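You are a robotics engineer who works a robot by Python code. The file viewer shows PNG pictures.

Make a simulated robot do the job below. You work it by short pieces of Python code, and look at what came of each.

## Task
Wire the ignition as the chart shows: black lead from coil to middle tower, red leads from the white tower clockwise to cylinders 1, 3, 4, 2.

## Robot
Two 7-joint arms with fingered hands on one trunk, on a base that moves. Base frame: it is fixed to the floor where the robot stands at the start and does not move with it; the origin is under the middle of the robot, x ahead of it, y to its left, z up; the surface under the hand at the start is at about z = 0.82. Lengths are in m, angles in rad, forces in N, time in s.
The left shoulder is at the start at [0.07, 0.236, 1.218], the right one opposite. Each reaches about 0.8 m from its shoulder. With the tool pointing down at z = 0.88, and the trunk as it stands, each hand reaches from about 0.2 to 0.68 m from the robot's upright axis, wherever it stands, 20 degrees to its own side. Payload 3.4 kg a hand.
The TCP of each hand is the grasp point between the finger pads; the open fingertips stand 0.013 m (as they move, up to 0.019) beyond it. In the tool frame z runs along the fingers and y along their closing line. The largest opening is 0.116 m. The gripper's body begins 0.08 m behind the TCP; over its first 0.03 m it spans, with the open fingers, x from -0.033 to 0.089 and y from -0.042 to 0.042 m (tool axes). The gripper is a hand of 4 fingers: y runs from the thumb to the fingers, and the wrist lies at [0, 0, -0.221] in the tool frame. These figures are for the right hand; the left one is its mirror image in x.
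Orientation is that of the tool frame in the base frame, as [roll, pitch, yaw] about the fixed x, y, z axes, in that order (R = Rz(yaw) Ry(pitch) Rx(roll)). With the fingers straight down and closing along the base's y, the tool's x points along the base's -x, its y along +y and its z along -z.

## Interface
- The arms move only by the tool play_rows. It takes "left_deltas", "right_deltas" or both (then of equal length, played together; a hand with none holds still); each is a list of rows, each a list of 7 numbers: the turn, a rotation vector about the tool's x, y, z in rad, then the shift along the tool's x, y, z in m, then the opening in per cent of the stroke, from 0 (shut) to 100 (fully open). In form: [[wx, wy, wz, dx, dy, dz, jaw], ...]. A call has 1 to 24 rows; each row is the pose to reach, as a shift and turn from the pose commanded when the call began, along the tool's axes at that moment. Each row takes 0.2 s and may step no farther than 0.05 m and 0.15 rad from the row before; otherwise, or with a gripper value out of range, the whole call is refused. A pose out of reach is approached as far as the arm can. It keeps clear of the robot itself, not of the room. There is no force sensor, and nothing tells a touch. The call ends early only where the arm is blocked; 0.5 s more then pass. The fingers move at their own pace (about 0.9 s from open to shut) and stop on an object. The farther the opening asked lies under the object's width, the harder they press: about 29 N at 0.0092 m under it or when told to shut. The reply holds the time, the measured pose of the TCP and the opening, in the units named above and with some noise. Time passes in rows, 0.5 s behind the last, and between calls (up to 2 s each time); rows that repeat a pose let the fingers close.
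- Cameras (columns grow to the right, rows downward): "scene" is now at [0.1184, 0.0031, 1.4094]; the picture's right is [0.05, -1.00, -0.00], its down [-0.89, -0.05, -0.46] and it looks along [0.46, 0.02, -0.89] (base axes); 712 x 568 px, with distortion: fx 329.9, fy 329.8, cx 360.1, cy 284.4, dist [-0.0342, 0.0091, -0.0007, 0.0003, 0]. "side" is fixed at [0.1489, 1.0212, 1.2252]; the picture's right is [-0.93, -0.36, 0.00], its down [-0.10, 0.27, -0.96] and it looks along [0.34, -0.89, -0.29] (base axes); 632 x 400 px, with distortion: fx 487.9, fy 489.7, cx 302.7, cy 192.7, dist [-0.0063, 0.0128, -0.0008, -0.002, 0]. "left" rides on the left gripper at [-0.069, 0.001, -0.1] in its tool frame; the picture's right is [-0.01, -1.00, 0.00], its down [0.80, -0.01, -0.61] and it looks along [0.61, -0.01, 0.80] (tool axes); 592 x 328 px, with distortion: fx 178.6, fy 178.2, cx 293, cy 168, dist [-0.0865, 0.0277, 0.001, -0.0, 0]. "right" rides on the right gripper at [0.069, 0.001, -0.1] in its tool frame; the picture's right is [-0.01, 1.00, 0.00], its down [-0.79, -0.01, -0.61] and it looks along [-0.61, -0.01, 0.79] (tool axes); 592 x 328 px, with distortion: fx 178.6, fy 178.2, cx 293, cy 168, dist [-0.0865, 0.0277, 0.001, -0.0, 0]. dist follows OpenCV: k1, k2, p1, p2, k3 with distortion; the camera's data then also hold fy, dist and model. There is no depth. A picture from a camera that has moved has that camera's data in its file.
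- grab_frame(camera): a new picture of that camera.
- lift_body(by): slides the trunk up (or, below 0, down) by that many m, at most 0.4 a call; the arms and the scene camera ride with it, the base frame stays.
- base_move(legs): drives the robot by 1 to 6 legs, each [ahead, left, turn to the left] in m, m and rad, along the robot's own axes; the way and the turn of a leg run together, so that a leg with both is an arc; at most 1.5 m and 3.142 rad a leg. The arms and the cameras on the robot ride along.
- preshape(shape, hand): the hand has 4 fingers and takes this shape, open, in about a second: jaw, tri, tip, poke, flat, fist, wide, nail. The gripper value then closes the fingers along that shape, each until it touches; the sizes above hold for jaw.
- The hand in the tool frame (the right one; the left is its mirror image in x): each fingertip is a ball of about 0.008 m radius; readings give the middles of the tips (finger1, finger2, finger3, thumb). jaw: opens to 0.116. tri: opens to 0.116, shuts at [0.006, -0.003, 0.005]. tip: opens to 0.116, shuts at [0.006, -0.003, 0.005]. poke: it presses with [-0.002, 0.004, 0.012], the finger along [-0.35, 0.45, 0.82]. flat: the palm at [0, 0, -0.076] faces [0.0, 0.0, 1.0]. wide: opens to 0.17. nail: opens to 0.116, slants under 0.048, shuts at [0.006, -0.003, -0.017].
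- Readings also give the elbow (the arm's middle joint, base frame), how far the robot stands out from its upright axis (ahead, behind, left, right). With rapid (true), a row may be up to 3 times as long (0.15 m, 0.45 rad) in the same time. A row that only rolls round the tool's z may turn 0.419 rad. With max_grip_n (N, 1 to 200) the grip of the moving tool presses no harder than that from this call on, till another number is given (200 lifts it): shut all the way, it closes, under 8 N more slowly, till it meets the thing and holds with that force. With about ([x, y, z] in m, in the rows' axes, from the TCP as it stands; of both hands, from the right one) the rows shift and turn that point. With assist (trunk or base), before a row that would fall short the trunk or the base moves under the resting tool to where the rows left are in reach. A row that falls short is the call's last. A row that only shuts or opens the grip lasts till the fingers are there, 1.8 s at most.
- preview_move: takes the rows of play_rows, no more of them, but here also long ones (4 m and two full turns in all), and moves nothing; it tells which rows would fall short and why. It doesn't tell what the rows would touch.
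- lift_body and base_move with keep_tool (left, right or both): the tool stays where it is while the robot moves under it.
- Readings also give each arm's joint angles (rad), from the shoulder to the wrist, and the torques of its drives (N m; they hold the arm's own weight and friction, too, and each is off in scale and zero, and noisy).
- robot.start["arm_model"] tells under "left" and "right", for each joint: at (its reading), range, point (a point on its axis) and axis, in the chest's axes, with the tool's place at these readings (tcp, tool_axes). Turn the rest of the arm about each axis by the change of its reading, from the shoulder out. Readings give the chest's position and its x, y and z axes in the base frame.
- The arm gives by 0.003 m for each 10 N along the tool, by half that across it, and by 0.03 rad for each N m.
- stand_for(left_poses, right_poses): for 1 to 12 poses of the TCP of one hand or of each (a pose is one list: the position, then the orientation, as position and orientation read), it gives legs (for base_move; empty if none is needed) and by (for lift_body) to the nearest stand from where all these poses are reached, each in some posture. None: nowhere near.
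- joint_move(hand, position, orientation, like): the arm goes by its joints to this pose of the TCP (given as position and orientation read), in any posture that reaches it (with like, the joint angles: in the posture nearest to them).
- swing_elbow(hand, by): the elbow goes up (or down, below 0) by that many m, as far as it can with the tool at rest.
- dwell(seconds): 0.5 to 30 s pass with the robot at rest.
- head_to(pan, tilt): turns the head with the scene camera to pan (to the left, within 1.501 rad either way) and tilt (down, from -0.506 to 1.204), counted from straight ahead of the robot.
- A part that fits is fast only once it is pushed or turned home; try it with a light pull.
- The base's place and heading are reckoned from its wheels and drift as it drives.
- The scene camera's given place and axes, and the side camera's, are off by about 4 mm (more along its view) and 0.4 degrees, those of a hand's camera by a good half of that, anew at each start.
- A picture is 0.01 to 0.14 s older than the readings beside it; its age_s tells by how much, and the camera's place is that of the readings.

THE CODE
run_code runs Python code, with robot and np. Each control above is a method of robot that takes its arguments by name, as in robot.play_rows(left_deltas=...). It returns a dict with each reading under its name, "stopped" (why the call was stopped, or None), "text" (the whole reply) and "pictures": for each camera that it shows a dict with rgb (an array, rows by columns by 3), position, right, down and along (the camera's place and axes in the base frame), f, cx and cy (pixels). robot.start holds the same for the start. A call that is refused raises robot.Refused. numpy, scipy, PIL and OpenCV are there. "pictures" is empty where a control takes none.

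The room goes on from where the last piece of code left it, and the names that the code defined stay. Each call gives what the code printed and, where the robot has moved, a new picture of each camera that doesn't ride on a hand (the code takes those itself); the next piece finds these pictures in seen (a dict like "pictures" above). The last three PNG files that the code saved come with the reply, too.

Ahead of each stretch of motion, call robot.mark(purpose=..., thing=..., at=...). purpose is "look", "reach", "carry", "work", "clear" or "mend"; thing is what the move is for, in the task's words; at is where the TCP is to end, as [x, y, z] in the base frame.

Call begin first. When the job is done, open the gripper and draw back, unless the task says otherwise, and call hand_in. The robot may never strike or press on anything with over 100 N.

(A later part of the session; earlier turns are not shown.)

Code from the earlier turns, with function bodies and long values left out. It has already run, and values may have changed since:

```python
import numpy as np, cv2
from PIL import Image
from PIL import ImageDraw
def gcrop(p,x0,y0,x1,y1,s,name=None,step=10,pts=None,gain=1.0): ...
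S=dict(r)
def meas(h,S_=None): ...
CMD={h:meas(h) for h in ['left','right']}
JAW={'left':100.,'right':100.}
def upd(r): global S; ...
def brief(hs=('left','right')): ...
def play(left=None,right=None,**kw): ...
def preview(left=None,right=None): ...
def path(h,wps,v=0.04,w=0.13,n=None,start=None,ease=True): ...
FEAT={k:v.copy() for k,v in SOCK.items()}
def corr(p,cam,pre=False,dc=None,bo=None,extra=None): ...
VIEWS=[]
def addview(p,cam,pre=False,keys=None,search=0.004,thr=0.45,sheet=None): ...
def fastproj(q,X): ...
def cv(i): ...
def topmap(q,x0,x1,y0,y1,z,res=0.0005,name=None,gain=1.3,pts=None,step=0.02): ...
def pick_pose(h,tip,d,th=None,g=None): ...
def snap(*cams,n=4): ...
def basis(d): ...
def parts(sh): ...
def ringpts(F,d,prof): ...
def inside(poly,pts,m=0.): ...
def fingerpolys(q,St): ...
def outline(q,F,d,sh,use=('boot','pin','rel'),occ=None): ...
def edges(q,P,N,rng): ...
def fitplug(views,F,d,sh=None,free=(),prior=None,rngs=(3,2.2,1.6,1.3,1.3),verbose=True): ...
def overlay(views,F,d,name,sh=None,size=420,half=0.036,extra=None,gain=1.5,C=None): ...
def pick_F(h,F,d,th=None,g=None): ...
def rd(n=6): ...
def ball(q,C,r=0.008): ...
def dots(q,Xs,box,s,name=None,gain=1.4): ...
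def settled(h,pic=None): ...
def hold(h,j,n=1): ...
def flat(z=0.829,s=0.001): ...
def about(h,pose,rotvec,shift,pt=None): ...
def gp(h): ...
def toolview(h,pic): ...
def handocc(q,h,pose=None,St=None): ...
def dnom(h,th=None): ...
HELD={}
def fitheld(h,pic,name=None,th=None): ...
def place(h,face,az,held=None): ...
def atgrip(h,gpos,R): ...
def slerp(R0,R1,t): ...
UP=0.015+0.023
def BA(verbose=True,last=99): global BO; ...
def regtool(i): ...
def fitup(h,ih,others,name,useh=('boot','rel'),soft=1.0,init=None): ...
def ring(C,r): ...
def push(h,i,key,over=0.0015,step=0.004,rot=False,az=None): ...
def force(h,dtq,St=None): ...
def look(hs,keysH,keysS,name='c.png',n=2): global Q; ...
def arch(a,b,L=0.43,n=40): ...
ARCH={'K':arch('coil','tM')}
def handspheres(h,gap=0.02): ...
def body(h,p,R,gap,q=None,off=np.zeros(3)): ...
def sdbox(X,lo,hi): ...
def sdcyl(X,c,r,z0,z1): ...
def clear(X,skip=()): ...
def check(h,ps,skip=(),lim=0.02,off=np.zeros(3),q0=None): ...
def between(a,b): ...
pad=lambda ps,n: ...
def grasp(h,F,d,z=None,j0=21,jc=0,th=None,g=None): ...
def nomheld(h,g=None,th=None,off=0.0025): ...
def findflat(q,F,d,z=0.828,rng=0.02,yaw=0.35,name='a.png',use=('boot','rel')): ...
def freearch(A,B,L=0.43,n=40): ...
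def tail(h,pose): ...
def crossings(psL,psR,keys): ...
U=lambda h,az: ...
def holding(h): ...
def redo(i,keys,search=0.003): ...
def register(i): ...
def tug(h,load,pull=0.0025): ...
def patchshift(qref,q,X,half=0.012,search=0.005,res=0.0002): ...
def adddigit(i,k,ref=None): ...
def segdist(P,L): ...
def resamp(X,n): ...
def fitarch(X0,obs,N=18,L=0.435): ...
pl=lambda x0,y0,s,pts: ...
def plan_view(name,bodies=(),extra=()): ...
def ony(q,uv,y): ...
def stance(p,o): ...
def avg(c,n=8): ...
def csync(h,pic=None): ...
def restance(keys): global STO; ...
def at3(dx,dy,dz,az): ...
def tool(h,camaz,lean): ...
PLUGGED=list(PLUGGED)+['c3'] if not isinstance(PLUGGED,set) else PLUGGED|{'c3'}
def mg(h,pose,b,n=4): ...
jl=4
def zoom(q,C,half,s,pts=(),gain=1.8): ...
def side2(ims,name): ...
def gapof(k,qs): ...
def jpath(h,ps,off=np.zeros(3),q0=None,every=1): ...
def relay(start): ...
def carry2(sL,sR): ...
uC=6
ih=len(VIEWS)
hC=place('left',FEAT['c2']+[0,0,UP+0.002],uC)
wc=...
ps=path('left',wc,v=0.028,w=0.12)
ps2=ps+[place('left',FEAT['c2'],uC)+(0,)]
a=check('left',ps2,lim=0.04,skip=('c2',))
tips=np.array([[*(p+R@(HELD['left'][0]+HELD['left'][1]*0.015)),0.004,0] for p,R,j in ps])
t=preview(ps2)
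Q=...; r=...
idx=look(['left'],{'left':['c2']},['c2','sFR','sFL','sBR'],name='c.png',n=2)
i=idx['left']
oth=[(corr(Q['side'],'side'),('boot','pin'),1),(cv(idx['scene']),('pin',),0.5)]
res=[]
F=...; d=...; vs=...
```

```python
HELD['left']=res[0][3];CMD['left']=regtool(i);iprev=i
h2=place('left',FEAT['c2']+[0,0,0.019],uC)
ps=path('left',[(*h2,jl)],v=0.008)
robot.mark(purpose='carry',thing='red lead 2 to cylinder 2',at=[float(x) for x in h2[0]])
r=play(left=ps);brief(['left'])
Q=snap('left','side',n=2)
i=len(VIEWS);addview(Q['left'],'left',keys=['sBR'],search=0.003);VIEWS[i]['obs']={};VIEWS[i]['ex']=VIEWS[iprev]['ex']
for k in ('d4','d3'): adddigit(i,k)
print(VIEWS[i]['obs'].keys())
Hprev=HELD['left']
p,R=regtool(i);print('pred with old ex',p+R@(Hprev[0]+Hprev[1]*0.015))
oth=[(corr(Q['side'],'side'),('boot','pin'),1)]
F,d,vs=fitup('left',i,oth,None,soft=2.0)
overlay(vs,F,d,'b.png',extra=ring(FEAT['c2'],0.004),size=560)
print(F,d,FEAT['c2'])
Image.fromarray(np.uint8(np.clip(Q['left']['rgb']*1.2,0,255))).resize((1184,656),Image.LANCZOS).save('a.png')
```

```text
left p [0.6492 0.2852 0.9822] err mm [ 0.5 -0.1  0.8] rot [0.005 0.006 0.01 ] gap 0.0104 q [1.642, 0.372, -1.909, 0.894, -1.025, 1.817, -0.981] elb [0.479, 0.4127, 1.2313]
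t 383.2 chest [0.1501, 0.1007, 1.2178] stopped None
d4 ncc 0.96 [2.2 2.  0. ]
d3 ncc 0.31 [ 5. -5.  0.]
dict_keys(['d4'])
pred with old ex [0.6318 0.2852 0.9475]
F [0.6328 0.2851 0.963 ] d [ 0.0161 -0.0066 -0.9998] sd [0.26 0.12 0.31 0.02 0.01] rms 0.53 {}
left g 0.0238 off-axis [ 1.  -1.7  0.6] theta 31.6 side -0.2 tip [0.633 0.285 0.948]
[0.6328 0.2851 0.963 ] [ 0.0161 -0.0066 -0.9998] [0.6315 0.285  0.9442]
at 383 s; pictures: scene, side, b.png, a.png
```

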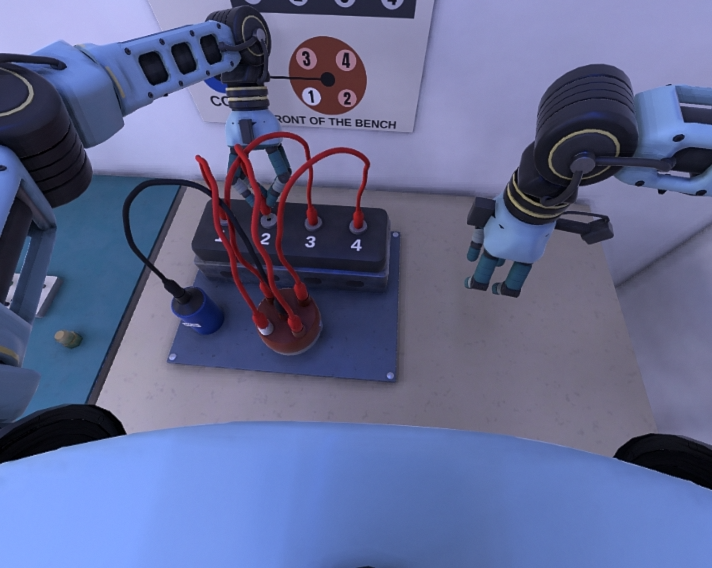

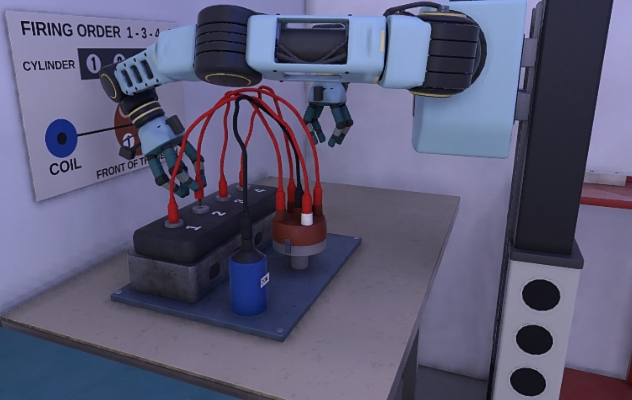

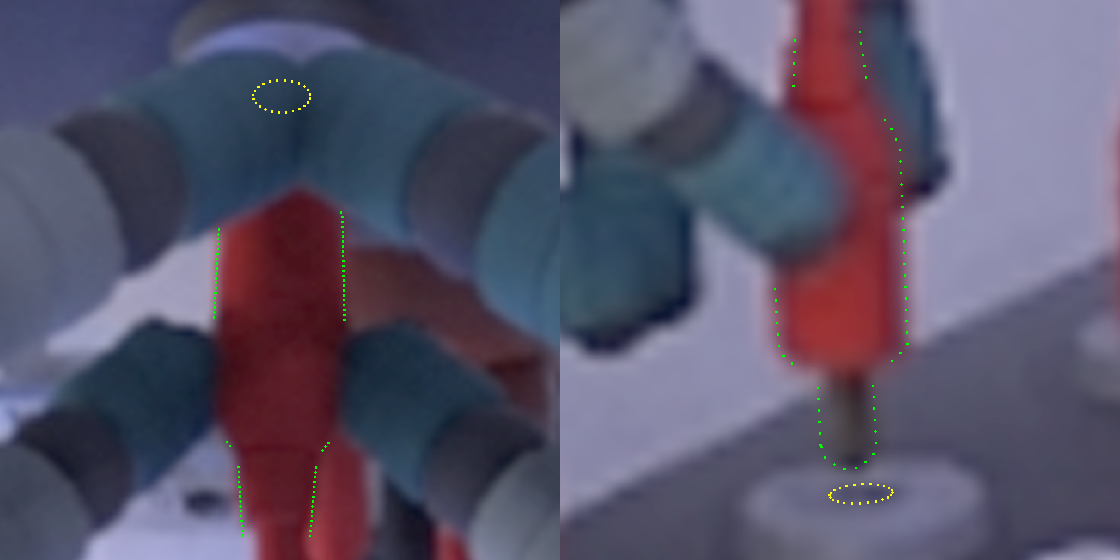

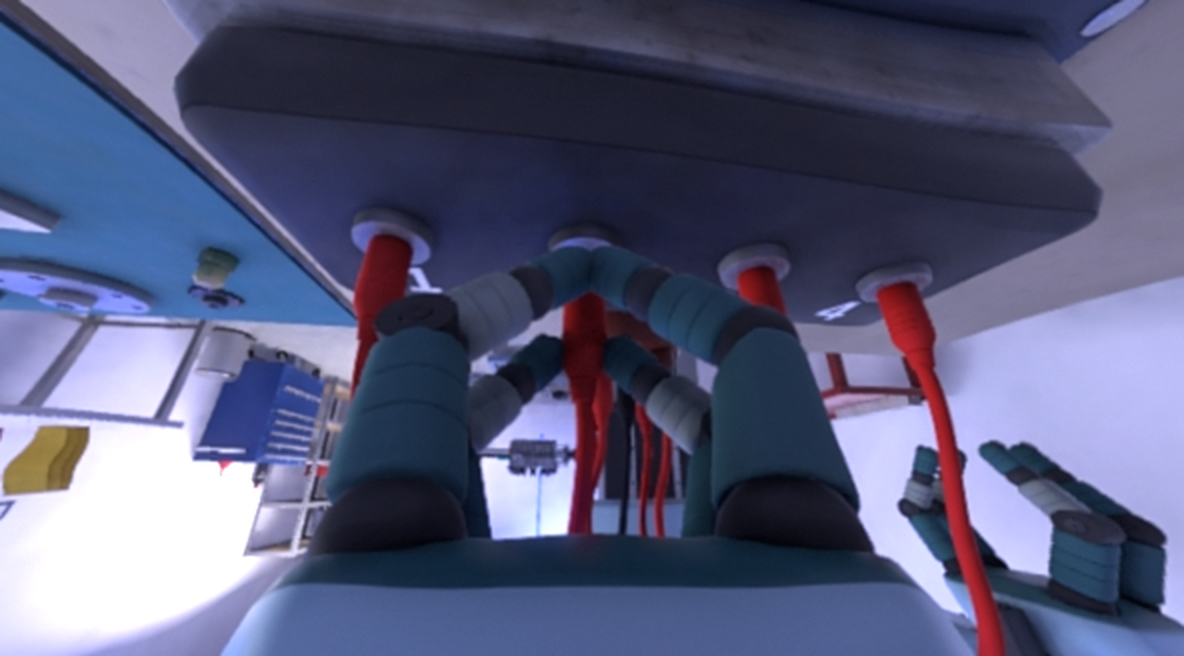

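```python
JAW['left']=0
ps=push('left',i,'c2',over=0.009)
uvec=np.array([np.cos(np.radians(uC)),np.sin(np.radians(uC)),0]);rv=np.cross(uvec,[0,0,1.])*np.radians(5);gq=gp('left')+[0,0,-0.0015]
al=np.clip((np.arange(len(ps))-4)/3,0,1)
ps=[(*about('left',(p,R),rv*a,[0,0,0],pt=gq),j) for (p,R,j),a in zip(ps,al)]
print([np.round(p[0],4) for p in ps])
z0=meas('left')[0][2];tq=np.array(S['left_joint torques'])
robot.mark(purpose='work',thing='press red lead 2 into cylinder 2',at=[float(x) for x in ps[-1][0]])
r=play(left=ps);brief(['left'])
p,R=meas('left');print(np.array(S['left_fingertips'])@R.T+p)
print('down',(z0-meas('left')[0][2])*1e3,force('left',np.array(S['left_joint torques'])-tq))
Q=snap('side',n=3);qs=corr(Q['side'],'side');gapof('c2',qs);gapof('c1',qs)
side2([zoom(qs,FEAT[k]+[0,0,0.012],20,18,[(ring(FEAT[k],0.0083),'lime'),(ring(FEAT[k]+[0,0,0.027],0.0083),'lime')]) for k in('c2','c3')],'a.png')
```

```text
[array([0.6477, 0.2856, 0.9798]), array([0.6477, 0.2856, 0.9783]), array([0.6477, 0.2855, 0.9747]), array([0.6477, 0.2855, 0.971 ]), array([0.6477, 0.2855, 0.9674]), array([0.6479, 0.2855, 0.9643]), array([0.6481, 0.2856, 0.9612]), array([0.6483, 0.2856, 0.958 ]), array([0.6483, 0.2856, 0.9544]), array([0.6483, 0.2856, 0.9544])]
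left p [0.6491 0.2847 0.9623] err mm [ 0.8 -0.9  7.9] rot [0.002 0.008 0.   ] gap 0.0109 q [1.639, 0.426, -1.916, 1.016, -1.075, 1.702, -0.939] elb [0.4762, 0.4265, 1.2248]
t 385.2 chest [0.1483, 0.1, 1.2174] stopped None
[[0.6661 0.2904 0.9532]
 [0.6289 0.2967 0.9664]
 [0.6326 0.272  0.9675]
 [0.6661 0.2804 0.9525]]
down 19.899999999999917 (array([-2.3,  2.1, 17.9]), array([-1.15,  0.43,  0.99, -0.18, -0.01,  0.02, -0.12]))
c2 [200.1461 207.1538]
[[204.  68.  78.  84.  19.  19.  18.]
 [205.  74.  85.  88.  18.  18.  17.]
 [206.  72.  84.  86.  17.  17.  17.]
 [207.  62.  73.  75.  15.  16.  17.]
 [208.  40.  50.  54.  22.  21.  20.]
 [209.  16.  20.  23.  42.  41.  35.]
 [210.  -1.   1.   0.  58.  61.  62.]]
c1 [173.3815 220.6617]
[[218. 101. 106. 107.  23.  23.  24.]
 [219.  96. 103. 104.  23.  23.  22.]
 [220.  88.  96.  97.  22.  21.  20.]
 [221.  72.  82.  83.  22.  19.  19.]
 [222.  45.  54.  57.  32.  23.  22.]
 [223.  19.  24.  26.  39.  36.  34.]
 [224.   2.   4.   2.  60.  60.  64.]]
at 387 s; pictures: scene, side, a.png
```

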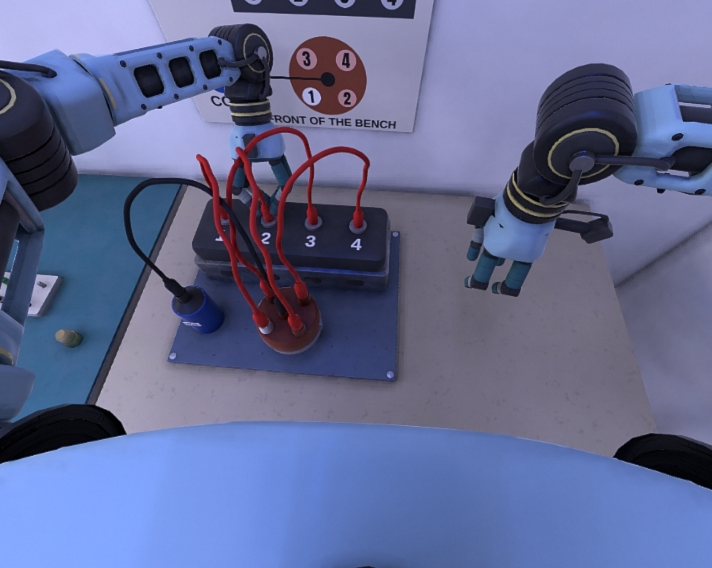

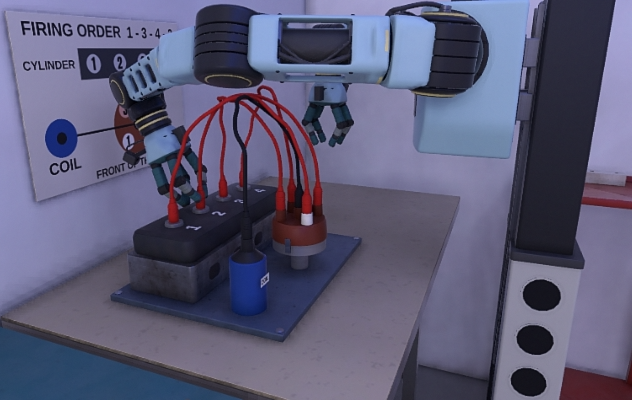

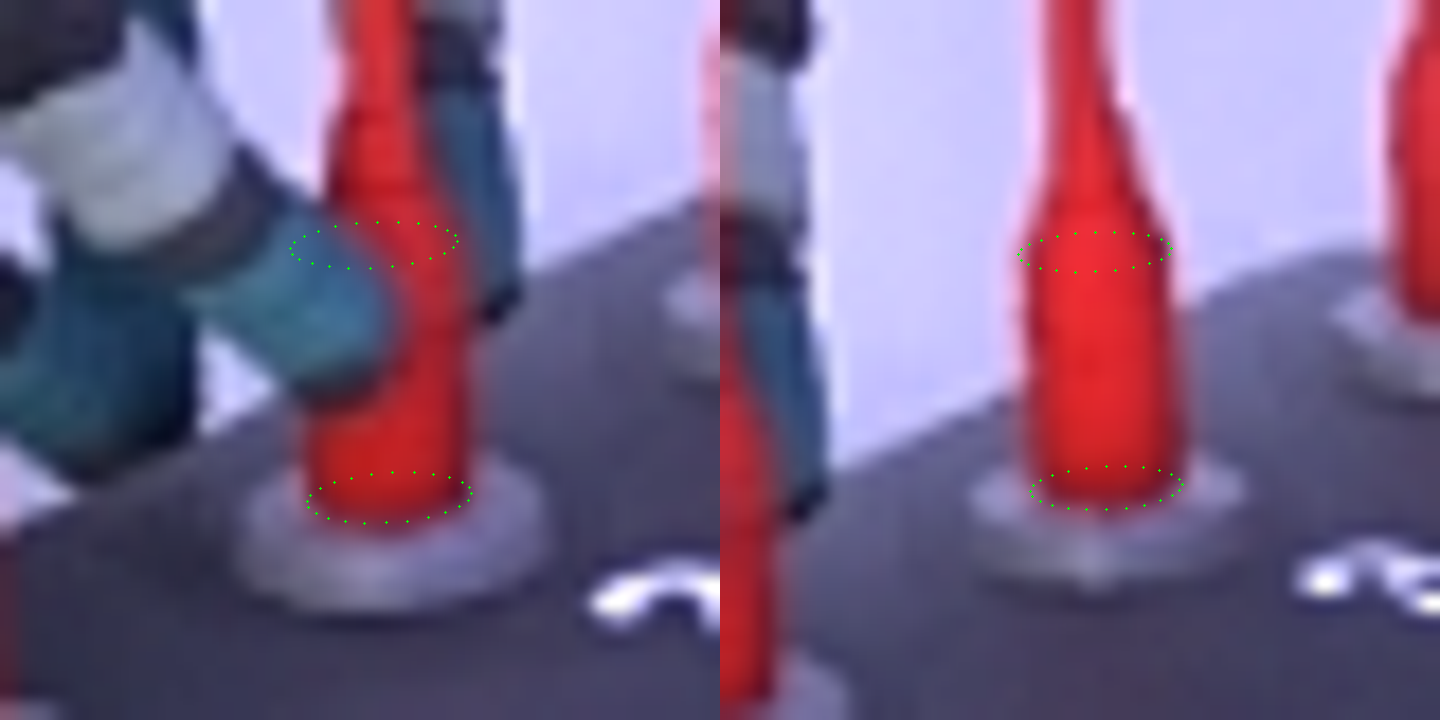

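```python
robot.mark(purpose='work',thing='light pull on red lead 2 at cylinder 2',at=[float(x) for x in CMD['left'][0]+[0,0,0.0125]])
tug('left',0.0095,pull=0.003);brief(['left'])
Q=snap('side',n=2);qs=corr(Q['side'],'side');gapof('c2',qs)
PLUGGED.append('c2');ARCH['2']=arch('t2','c2')
pL0,RL0=CMD['left'];st=(pL0-[0,0,0.0025],RL0,21)
wL=[(*atgrip('left',[0.65,0.286,1.0],tool('left',6,20)),21),(*atgrip('left',[0.672,0.295,1.10],tool('left',12,8)),22),(*atgrip('left',[0.65,0.39,1.195],tool('left',30,-5)),30),(*atgrip('left',[0.57,0.54,1.18],tool('left',45,-10)),40)]
psL=[st,st]+path('left',wL,start=st,v=0.036)
a=check('left',psL,lim=0.04,skip=('c2',));print('max x',max((X[:,0]+X[:,3]).max() for X in a))
print({k:round(float(v[0]),3) for k,v in clear(a[-1]).items() if v[0]<0.15})
tp=preview(psL);print(tp)
```

```text
tug: hand rose 1.7 mm of 12.5 force change [  1.3  -2.4 -29.7]
left p [0.6469 0.2874 0.964 ] err mm [-1.4  1.8 -2.9] rot [ 0.002 -0.004  0.001] gap 0.0108 q [1.655, 0.452, -1.913, 1.068, -1.08, 1.689, -0.915] elb [0.4737, 0.4334, 1.2306]
t 388.4 chest [0.1531, 0.0994, 1.2176] stopped None
c2 [200.1461 207.1538]
[[204.  82.  90.  94.  18.  17.  18.]
 [205.  80.  92.  92.  19.  18.  19.]
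 [206.  76.  86.  88.  18.  18.  19.]
 [207.  62.  74.  78.  16.  16.  16.]
 [208.  38.  48.  53.  26.  23.  21.]
 [209.  14.  19.  22.  45.  43.  37.]
 [210.  -2.   0.   0.  59.  61.  63.]]
left 15 rows; margin 0.05 {'engine': (0.007, 'finger', 1), 'wall': (0.021, 'wrist', 2), 'c1': (0.016, 'finger', 1), 'c3': (0.022, 'finger', 1), 'archK': (0.029, 'forearm', 1), 'arch1': (0.014, 'finger', 1), 'arch3': (0.021, 'finger', 1), 'arch2': (0.007, 'block', 1)}
max x 0.8014774652349622
{}
every row is in reach
left fingertips at the last pose, as now bent (base frame): [[0.592, 0.569, 1.193], [0.559, 0.55, 1.183], [0.577, 0.531, 1.183], [0.599, 0.562, 1.193]]
at 390 s; pictures: scene, side
```

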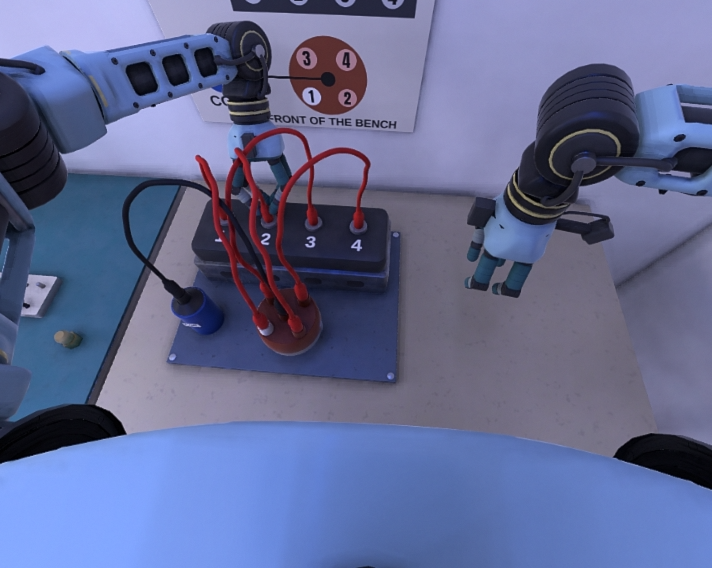

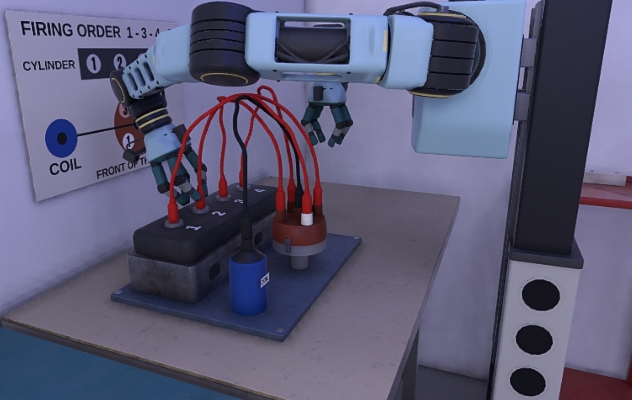

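```python
wL[2]=(*wL[2][:2],45);wL[3]=(*wL[3][:2],80)
psL=[st,st]+path('left',wL,start=st,v=0.036)
check('left',psL,lim=0.02,skip=('c2',))
robot.mark(purpose='clear',thing='red lead 2, plug in cylinder 2',at=[float(x) for x in psL[-1][0]])
r=play(left=psL);brief()
Q=snap('side','scene','left','right',n=6)
gcrop(Q['side'],150,60,340,320,5,'a.png',step=20,gain=1.2)
gcrop(Q['scene'],110,20,420,390,3.6,'b.png',step=20,gain=1.2)
side2([Image.fromarray(np.uint8(np.clip(Q[h]['rgb']*1.1,0,255))).resize((888,492),Image.LANCZOS) for h in('left','right')],'c.png')
```

```text
left 15 rows; margin 0.05 {'engine': (0.007, 'finger', 1), 'c1': (0.016, 'finger', 1), 'arch1': (0.014, 'finger', 1), 'arch2': (0.007, 'block', 1)}
left p [0.5792 0.5529 1.1896] err mm [-2.9  0.4  1.1] rot [-0.001 -0.001 -0.001] gap 0.0936 q [2.391, 1.326, -1.915, 1.672, -1.496, 1.922, -0.492] elb [0.2841, 0.5939, 1.2743]
right p [ 0.5006 -0.0563  1.0237] err mm [ 1.1  0.5 -0.1] rot [0.003 0.003 0.003] gap 0.028 q [1.904, 0.958, -1.799, 2.293, -1.396, 1.478, 1.484] elb [0.3897, -0.342, 1.2674]
t 394.7 chest [0.1495, 0.101, 1.2159] stopped None
at 395 s; pictures: scene, side, a.png, b.png, c.png
```

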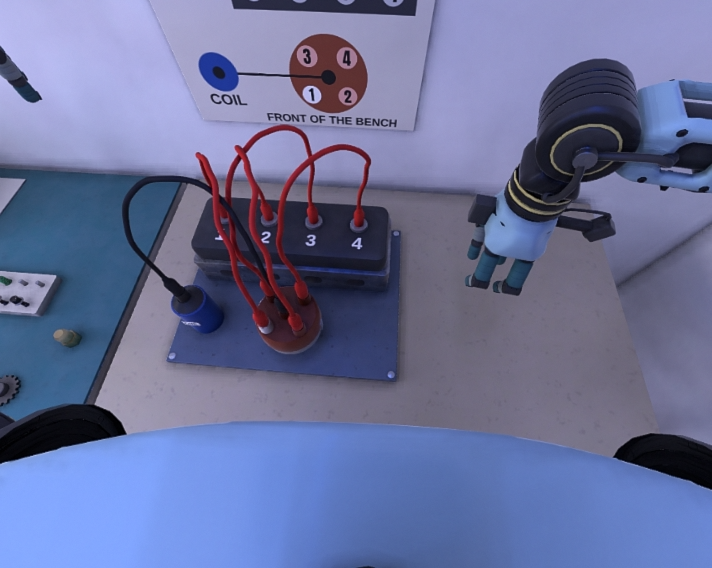

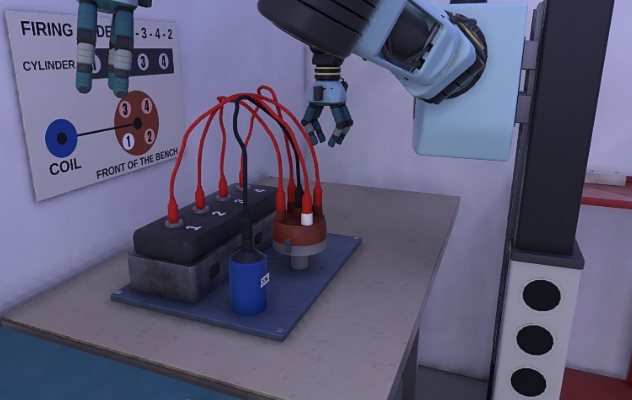

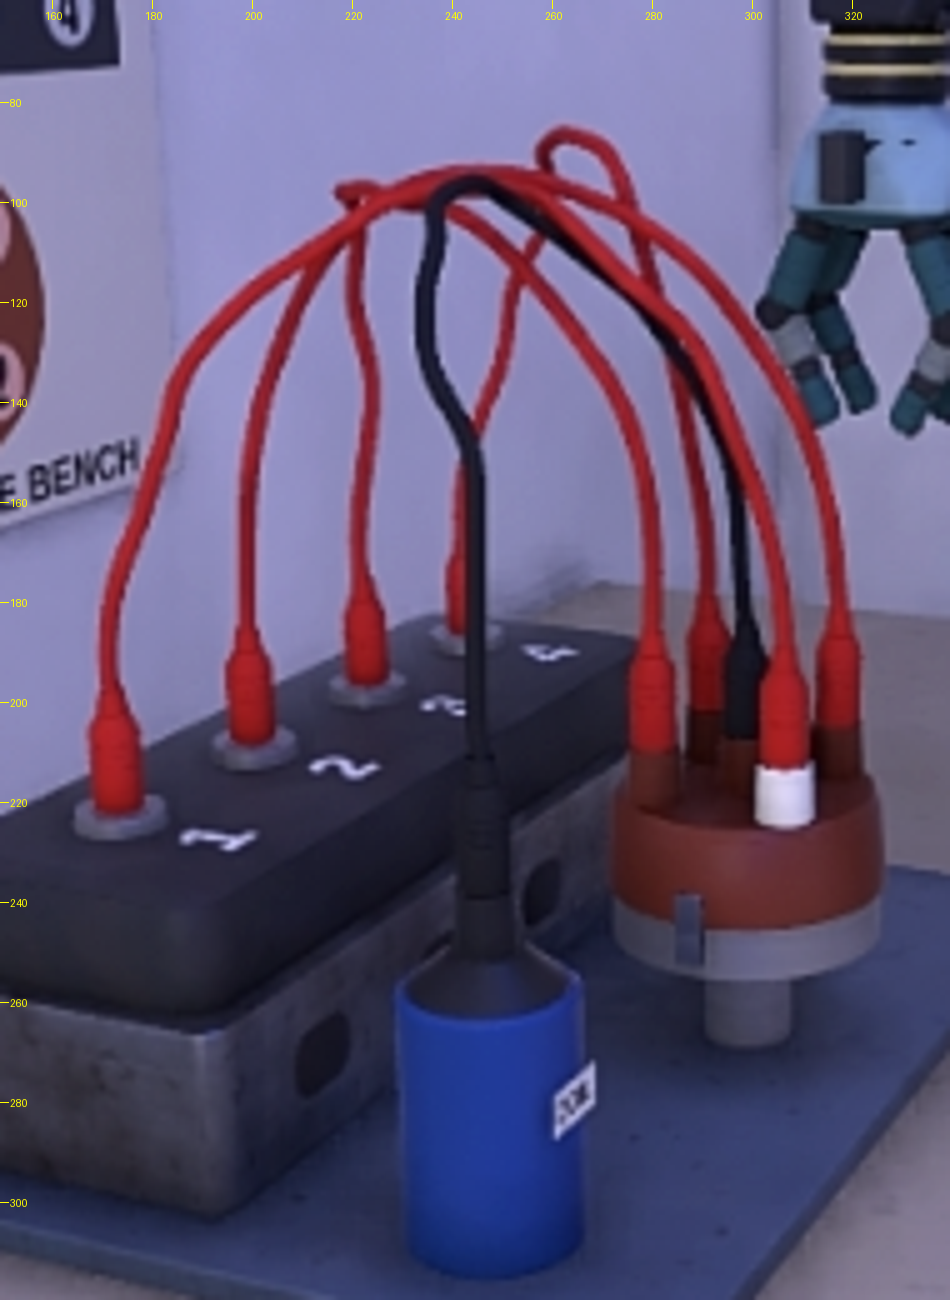

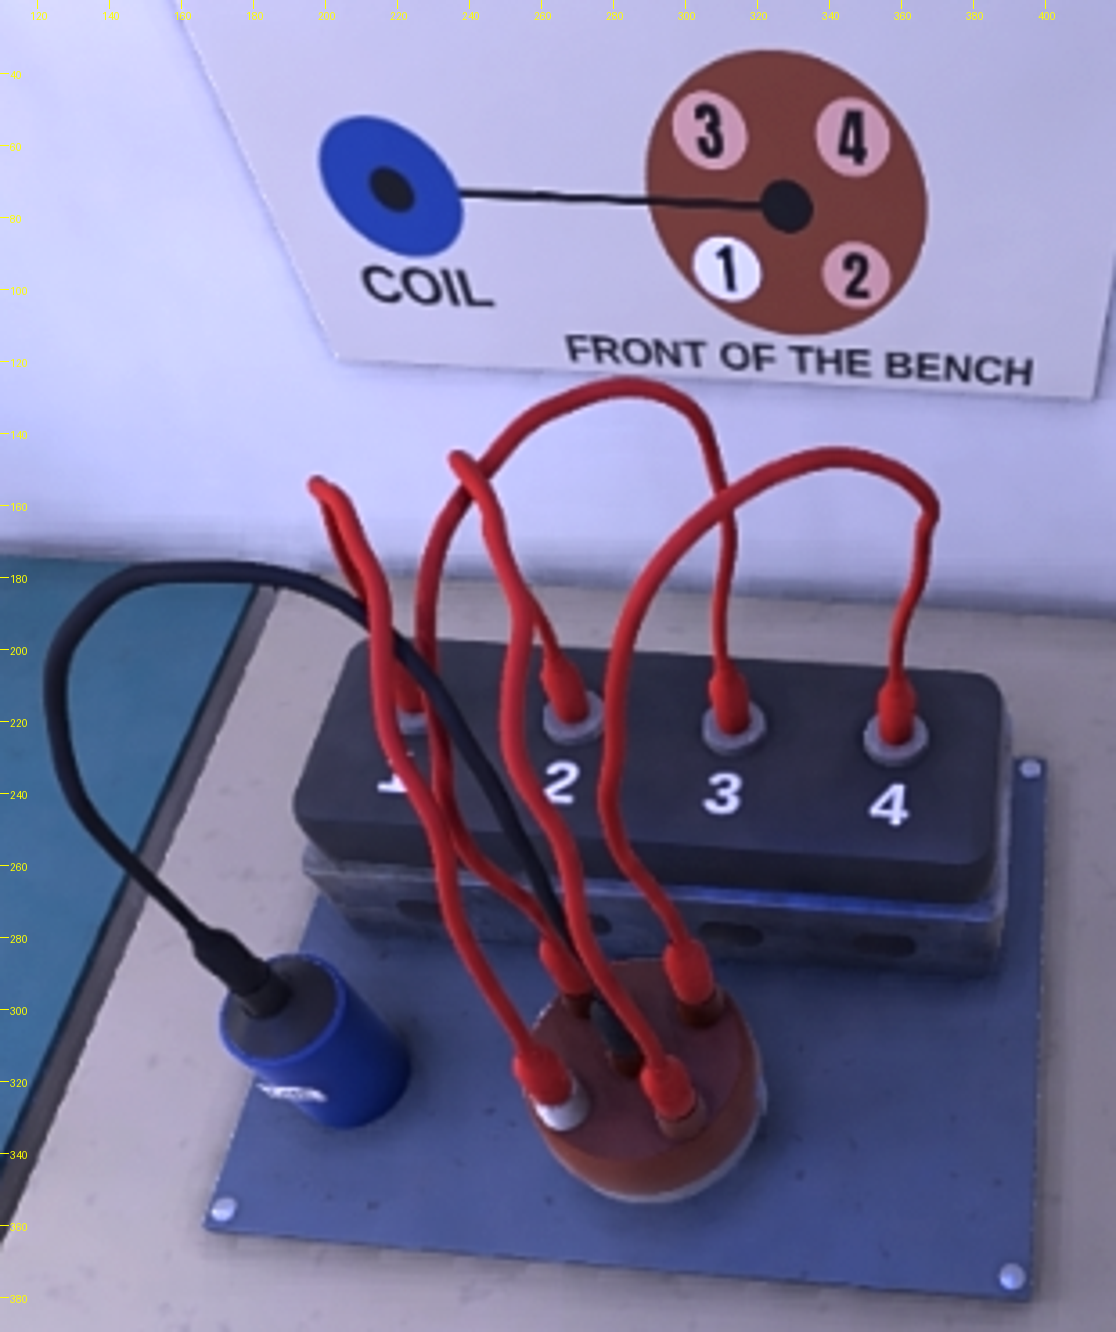

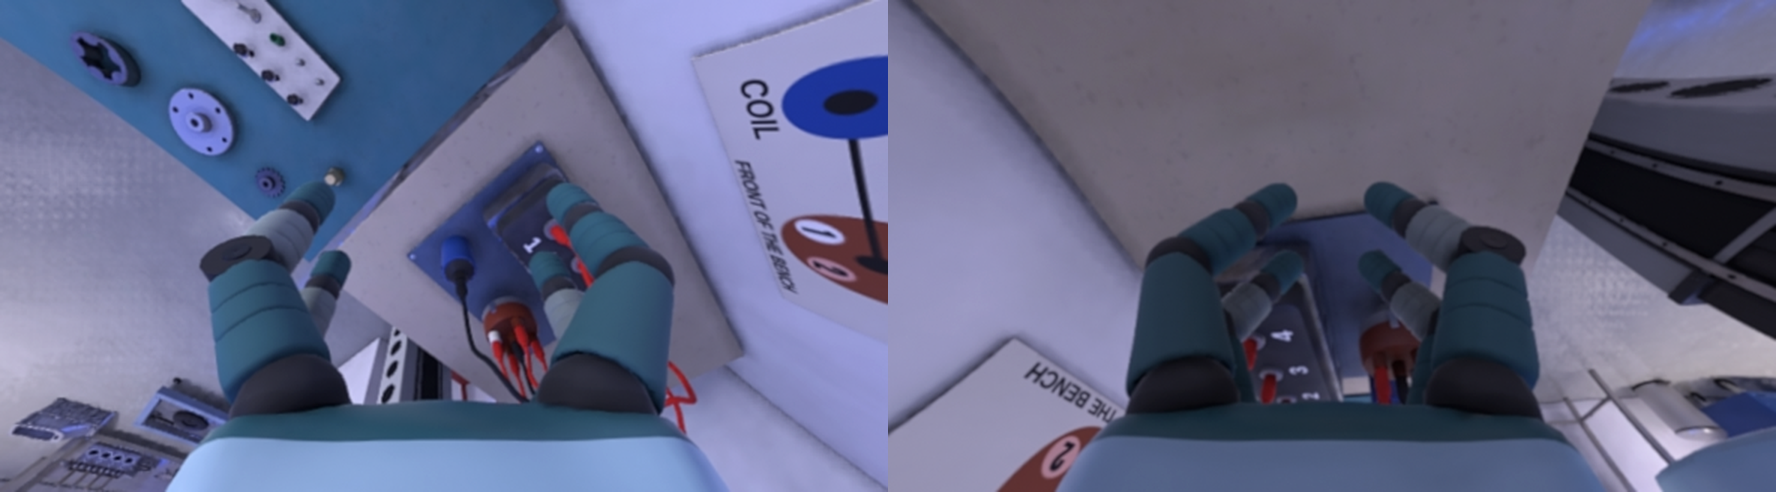

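```python
qs=corr(Q['side'],'side')
ks=['coil','tM','tW','t3','t4','t2','c1','c2','c3','c4']
ims=[zoom(qs,FEAT[k]+[0,0,0.018],22,8,[(ring(FEAT[k],0.0083),'lime'),(ring(FEAT[k]+[0,0,0.027],0.0083),'lime')],gain=3.5 if k in('coil','tM') else 1.7) for k in ks]
W=Image.new('RGB',(352*5,352*2))
for n,(k,im) in enumerate(zip(ks,ims)):
    ImageDraw.Draw(im).text((5,5),k,fill='yellow');W.paste(im,(352*(n%5),352*(n//5)))
W.save('a.png')
for k in('c1','c2','c3','c4'): gapof(k,qs)
```

```text
c1 [173.3815 220.6617]
[[218. 101. 108. 108.  24.  25.  25.]
 [219.  97. 104. 104.  23.  23.  23.]
 [220.  88.  96.  98.  22.  22.  22.]
 [221.  70.  79.  82.  21.  20.  19.]
 [222.  43.  51.  54.  36.  27.  25.]
 [223.  16.  22.  22.  47.  47.  46.]
 [224.   0.   1.   0.  68.  70.  70.]]
c2 [200.1461 207.1538]
[[204.  90. 100. 102.  22.  22.  22.]
 [205.  86.  96.  98.  21.  22.  22.]
 [206.  78.  88.  92.  18.  20.  19.]
 [207.  62.  75.  78.  16.  16.  18.]
 [208.  38.  48.  52.  30.  22.  22.]
 [209.  13.  19.  21.  51.  49.  42.]
 [210.  -2.  -0.   0.  63.  66.  66.]]
c3 [222.9665 195.609 ]
[[193.  78.  93.  97.  21.  21.  23.]
 [194.  72.  88.  91.  19.  19.  21.]
 [195.  60.  76.  80.  17.  16.  16.]
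 [196.  40.  52.  57.  25.  19.  18.]
 [197.  14.  22.  24.  51.  49.  47.]
 [198.  -2.   0.   2.  60.  61.  63.]
 [199.  -6.  -6.  -8.  61.  68.  75.]]
c4 [242.7302 185.6157]
[[183.  66.  78.  60.  18.  23.  30.]
 [184.  60.  72.  57.  18.  21.  28.]
 [185.  49.  62.  48.  18.  18.  25.]
 [186.  29.  40.  32.  30.  21.  27.]
 [187.   8.  14.  12.  61.  58.  52.]
 [188.  -4.  -2.  -2.  66.  71.  68.]
 [189.  -6.  -6.  -6.  60.  71.  75.]]
at 395 s; pictures: a.png
```

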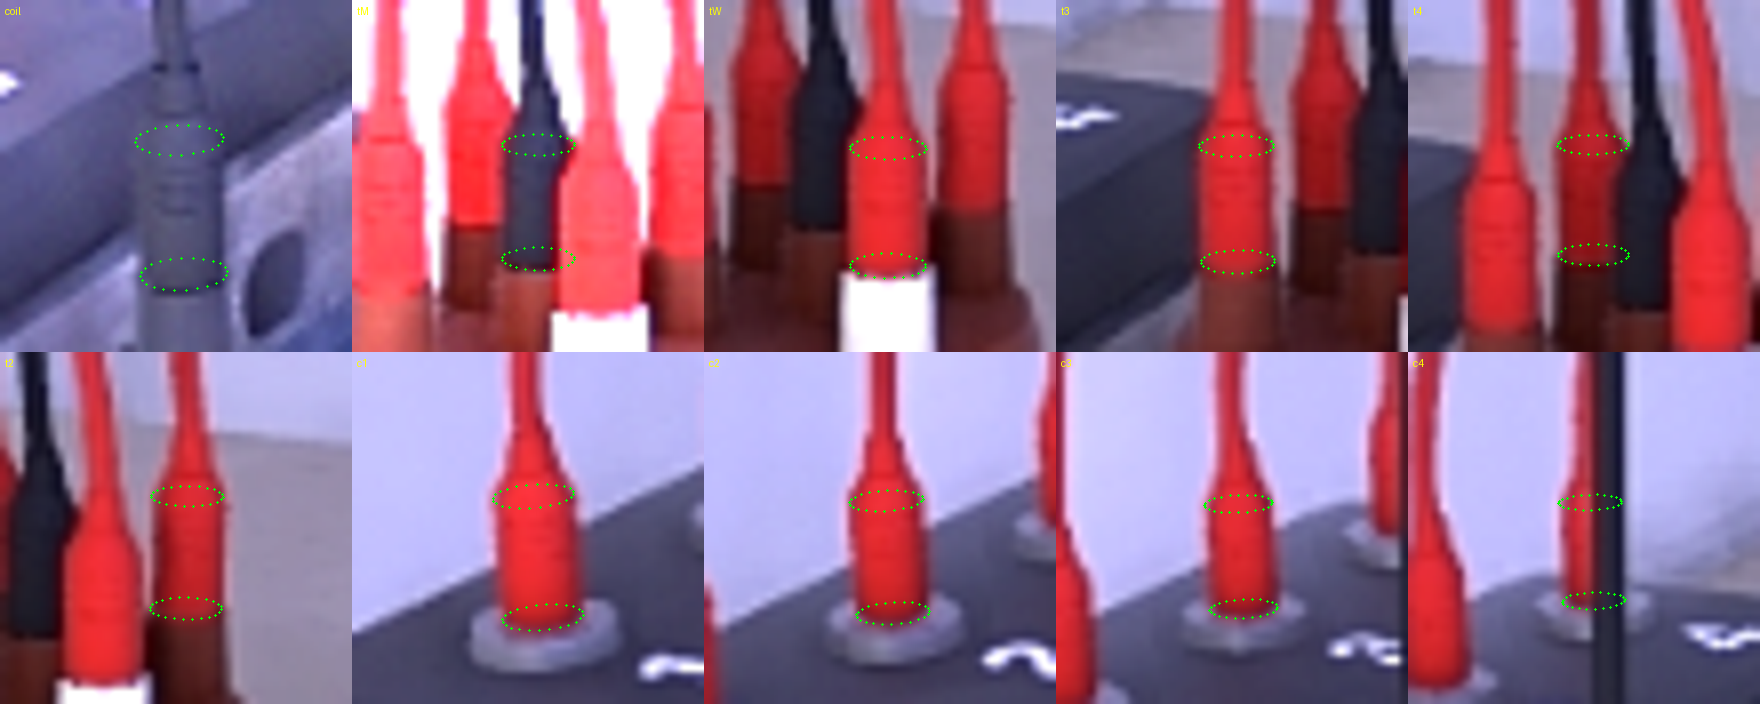

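Request:
hand_in()

```text
Handed in.
```

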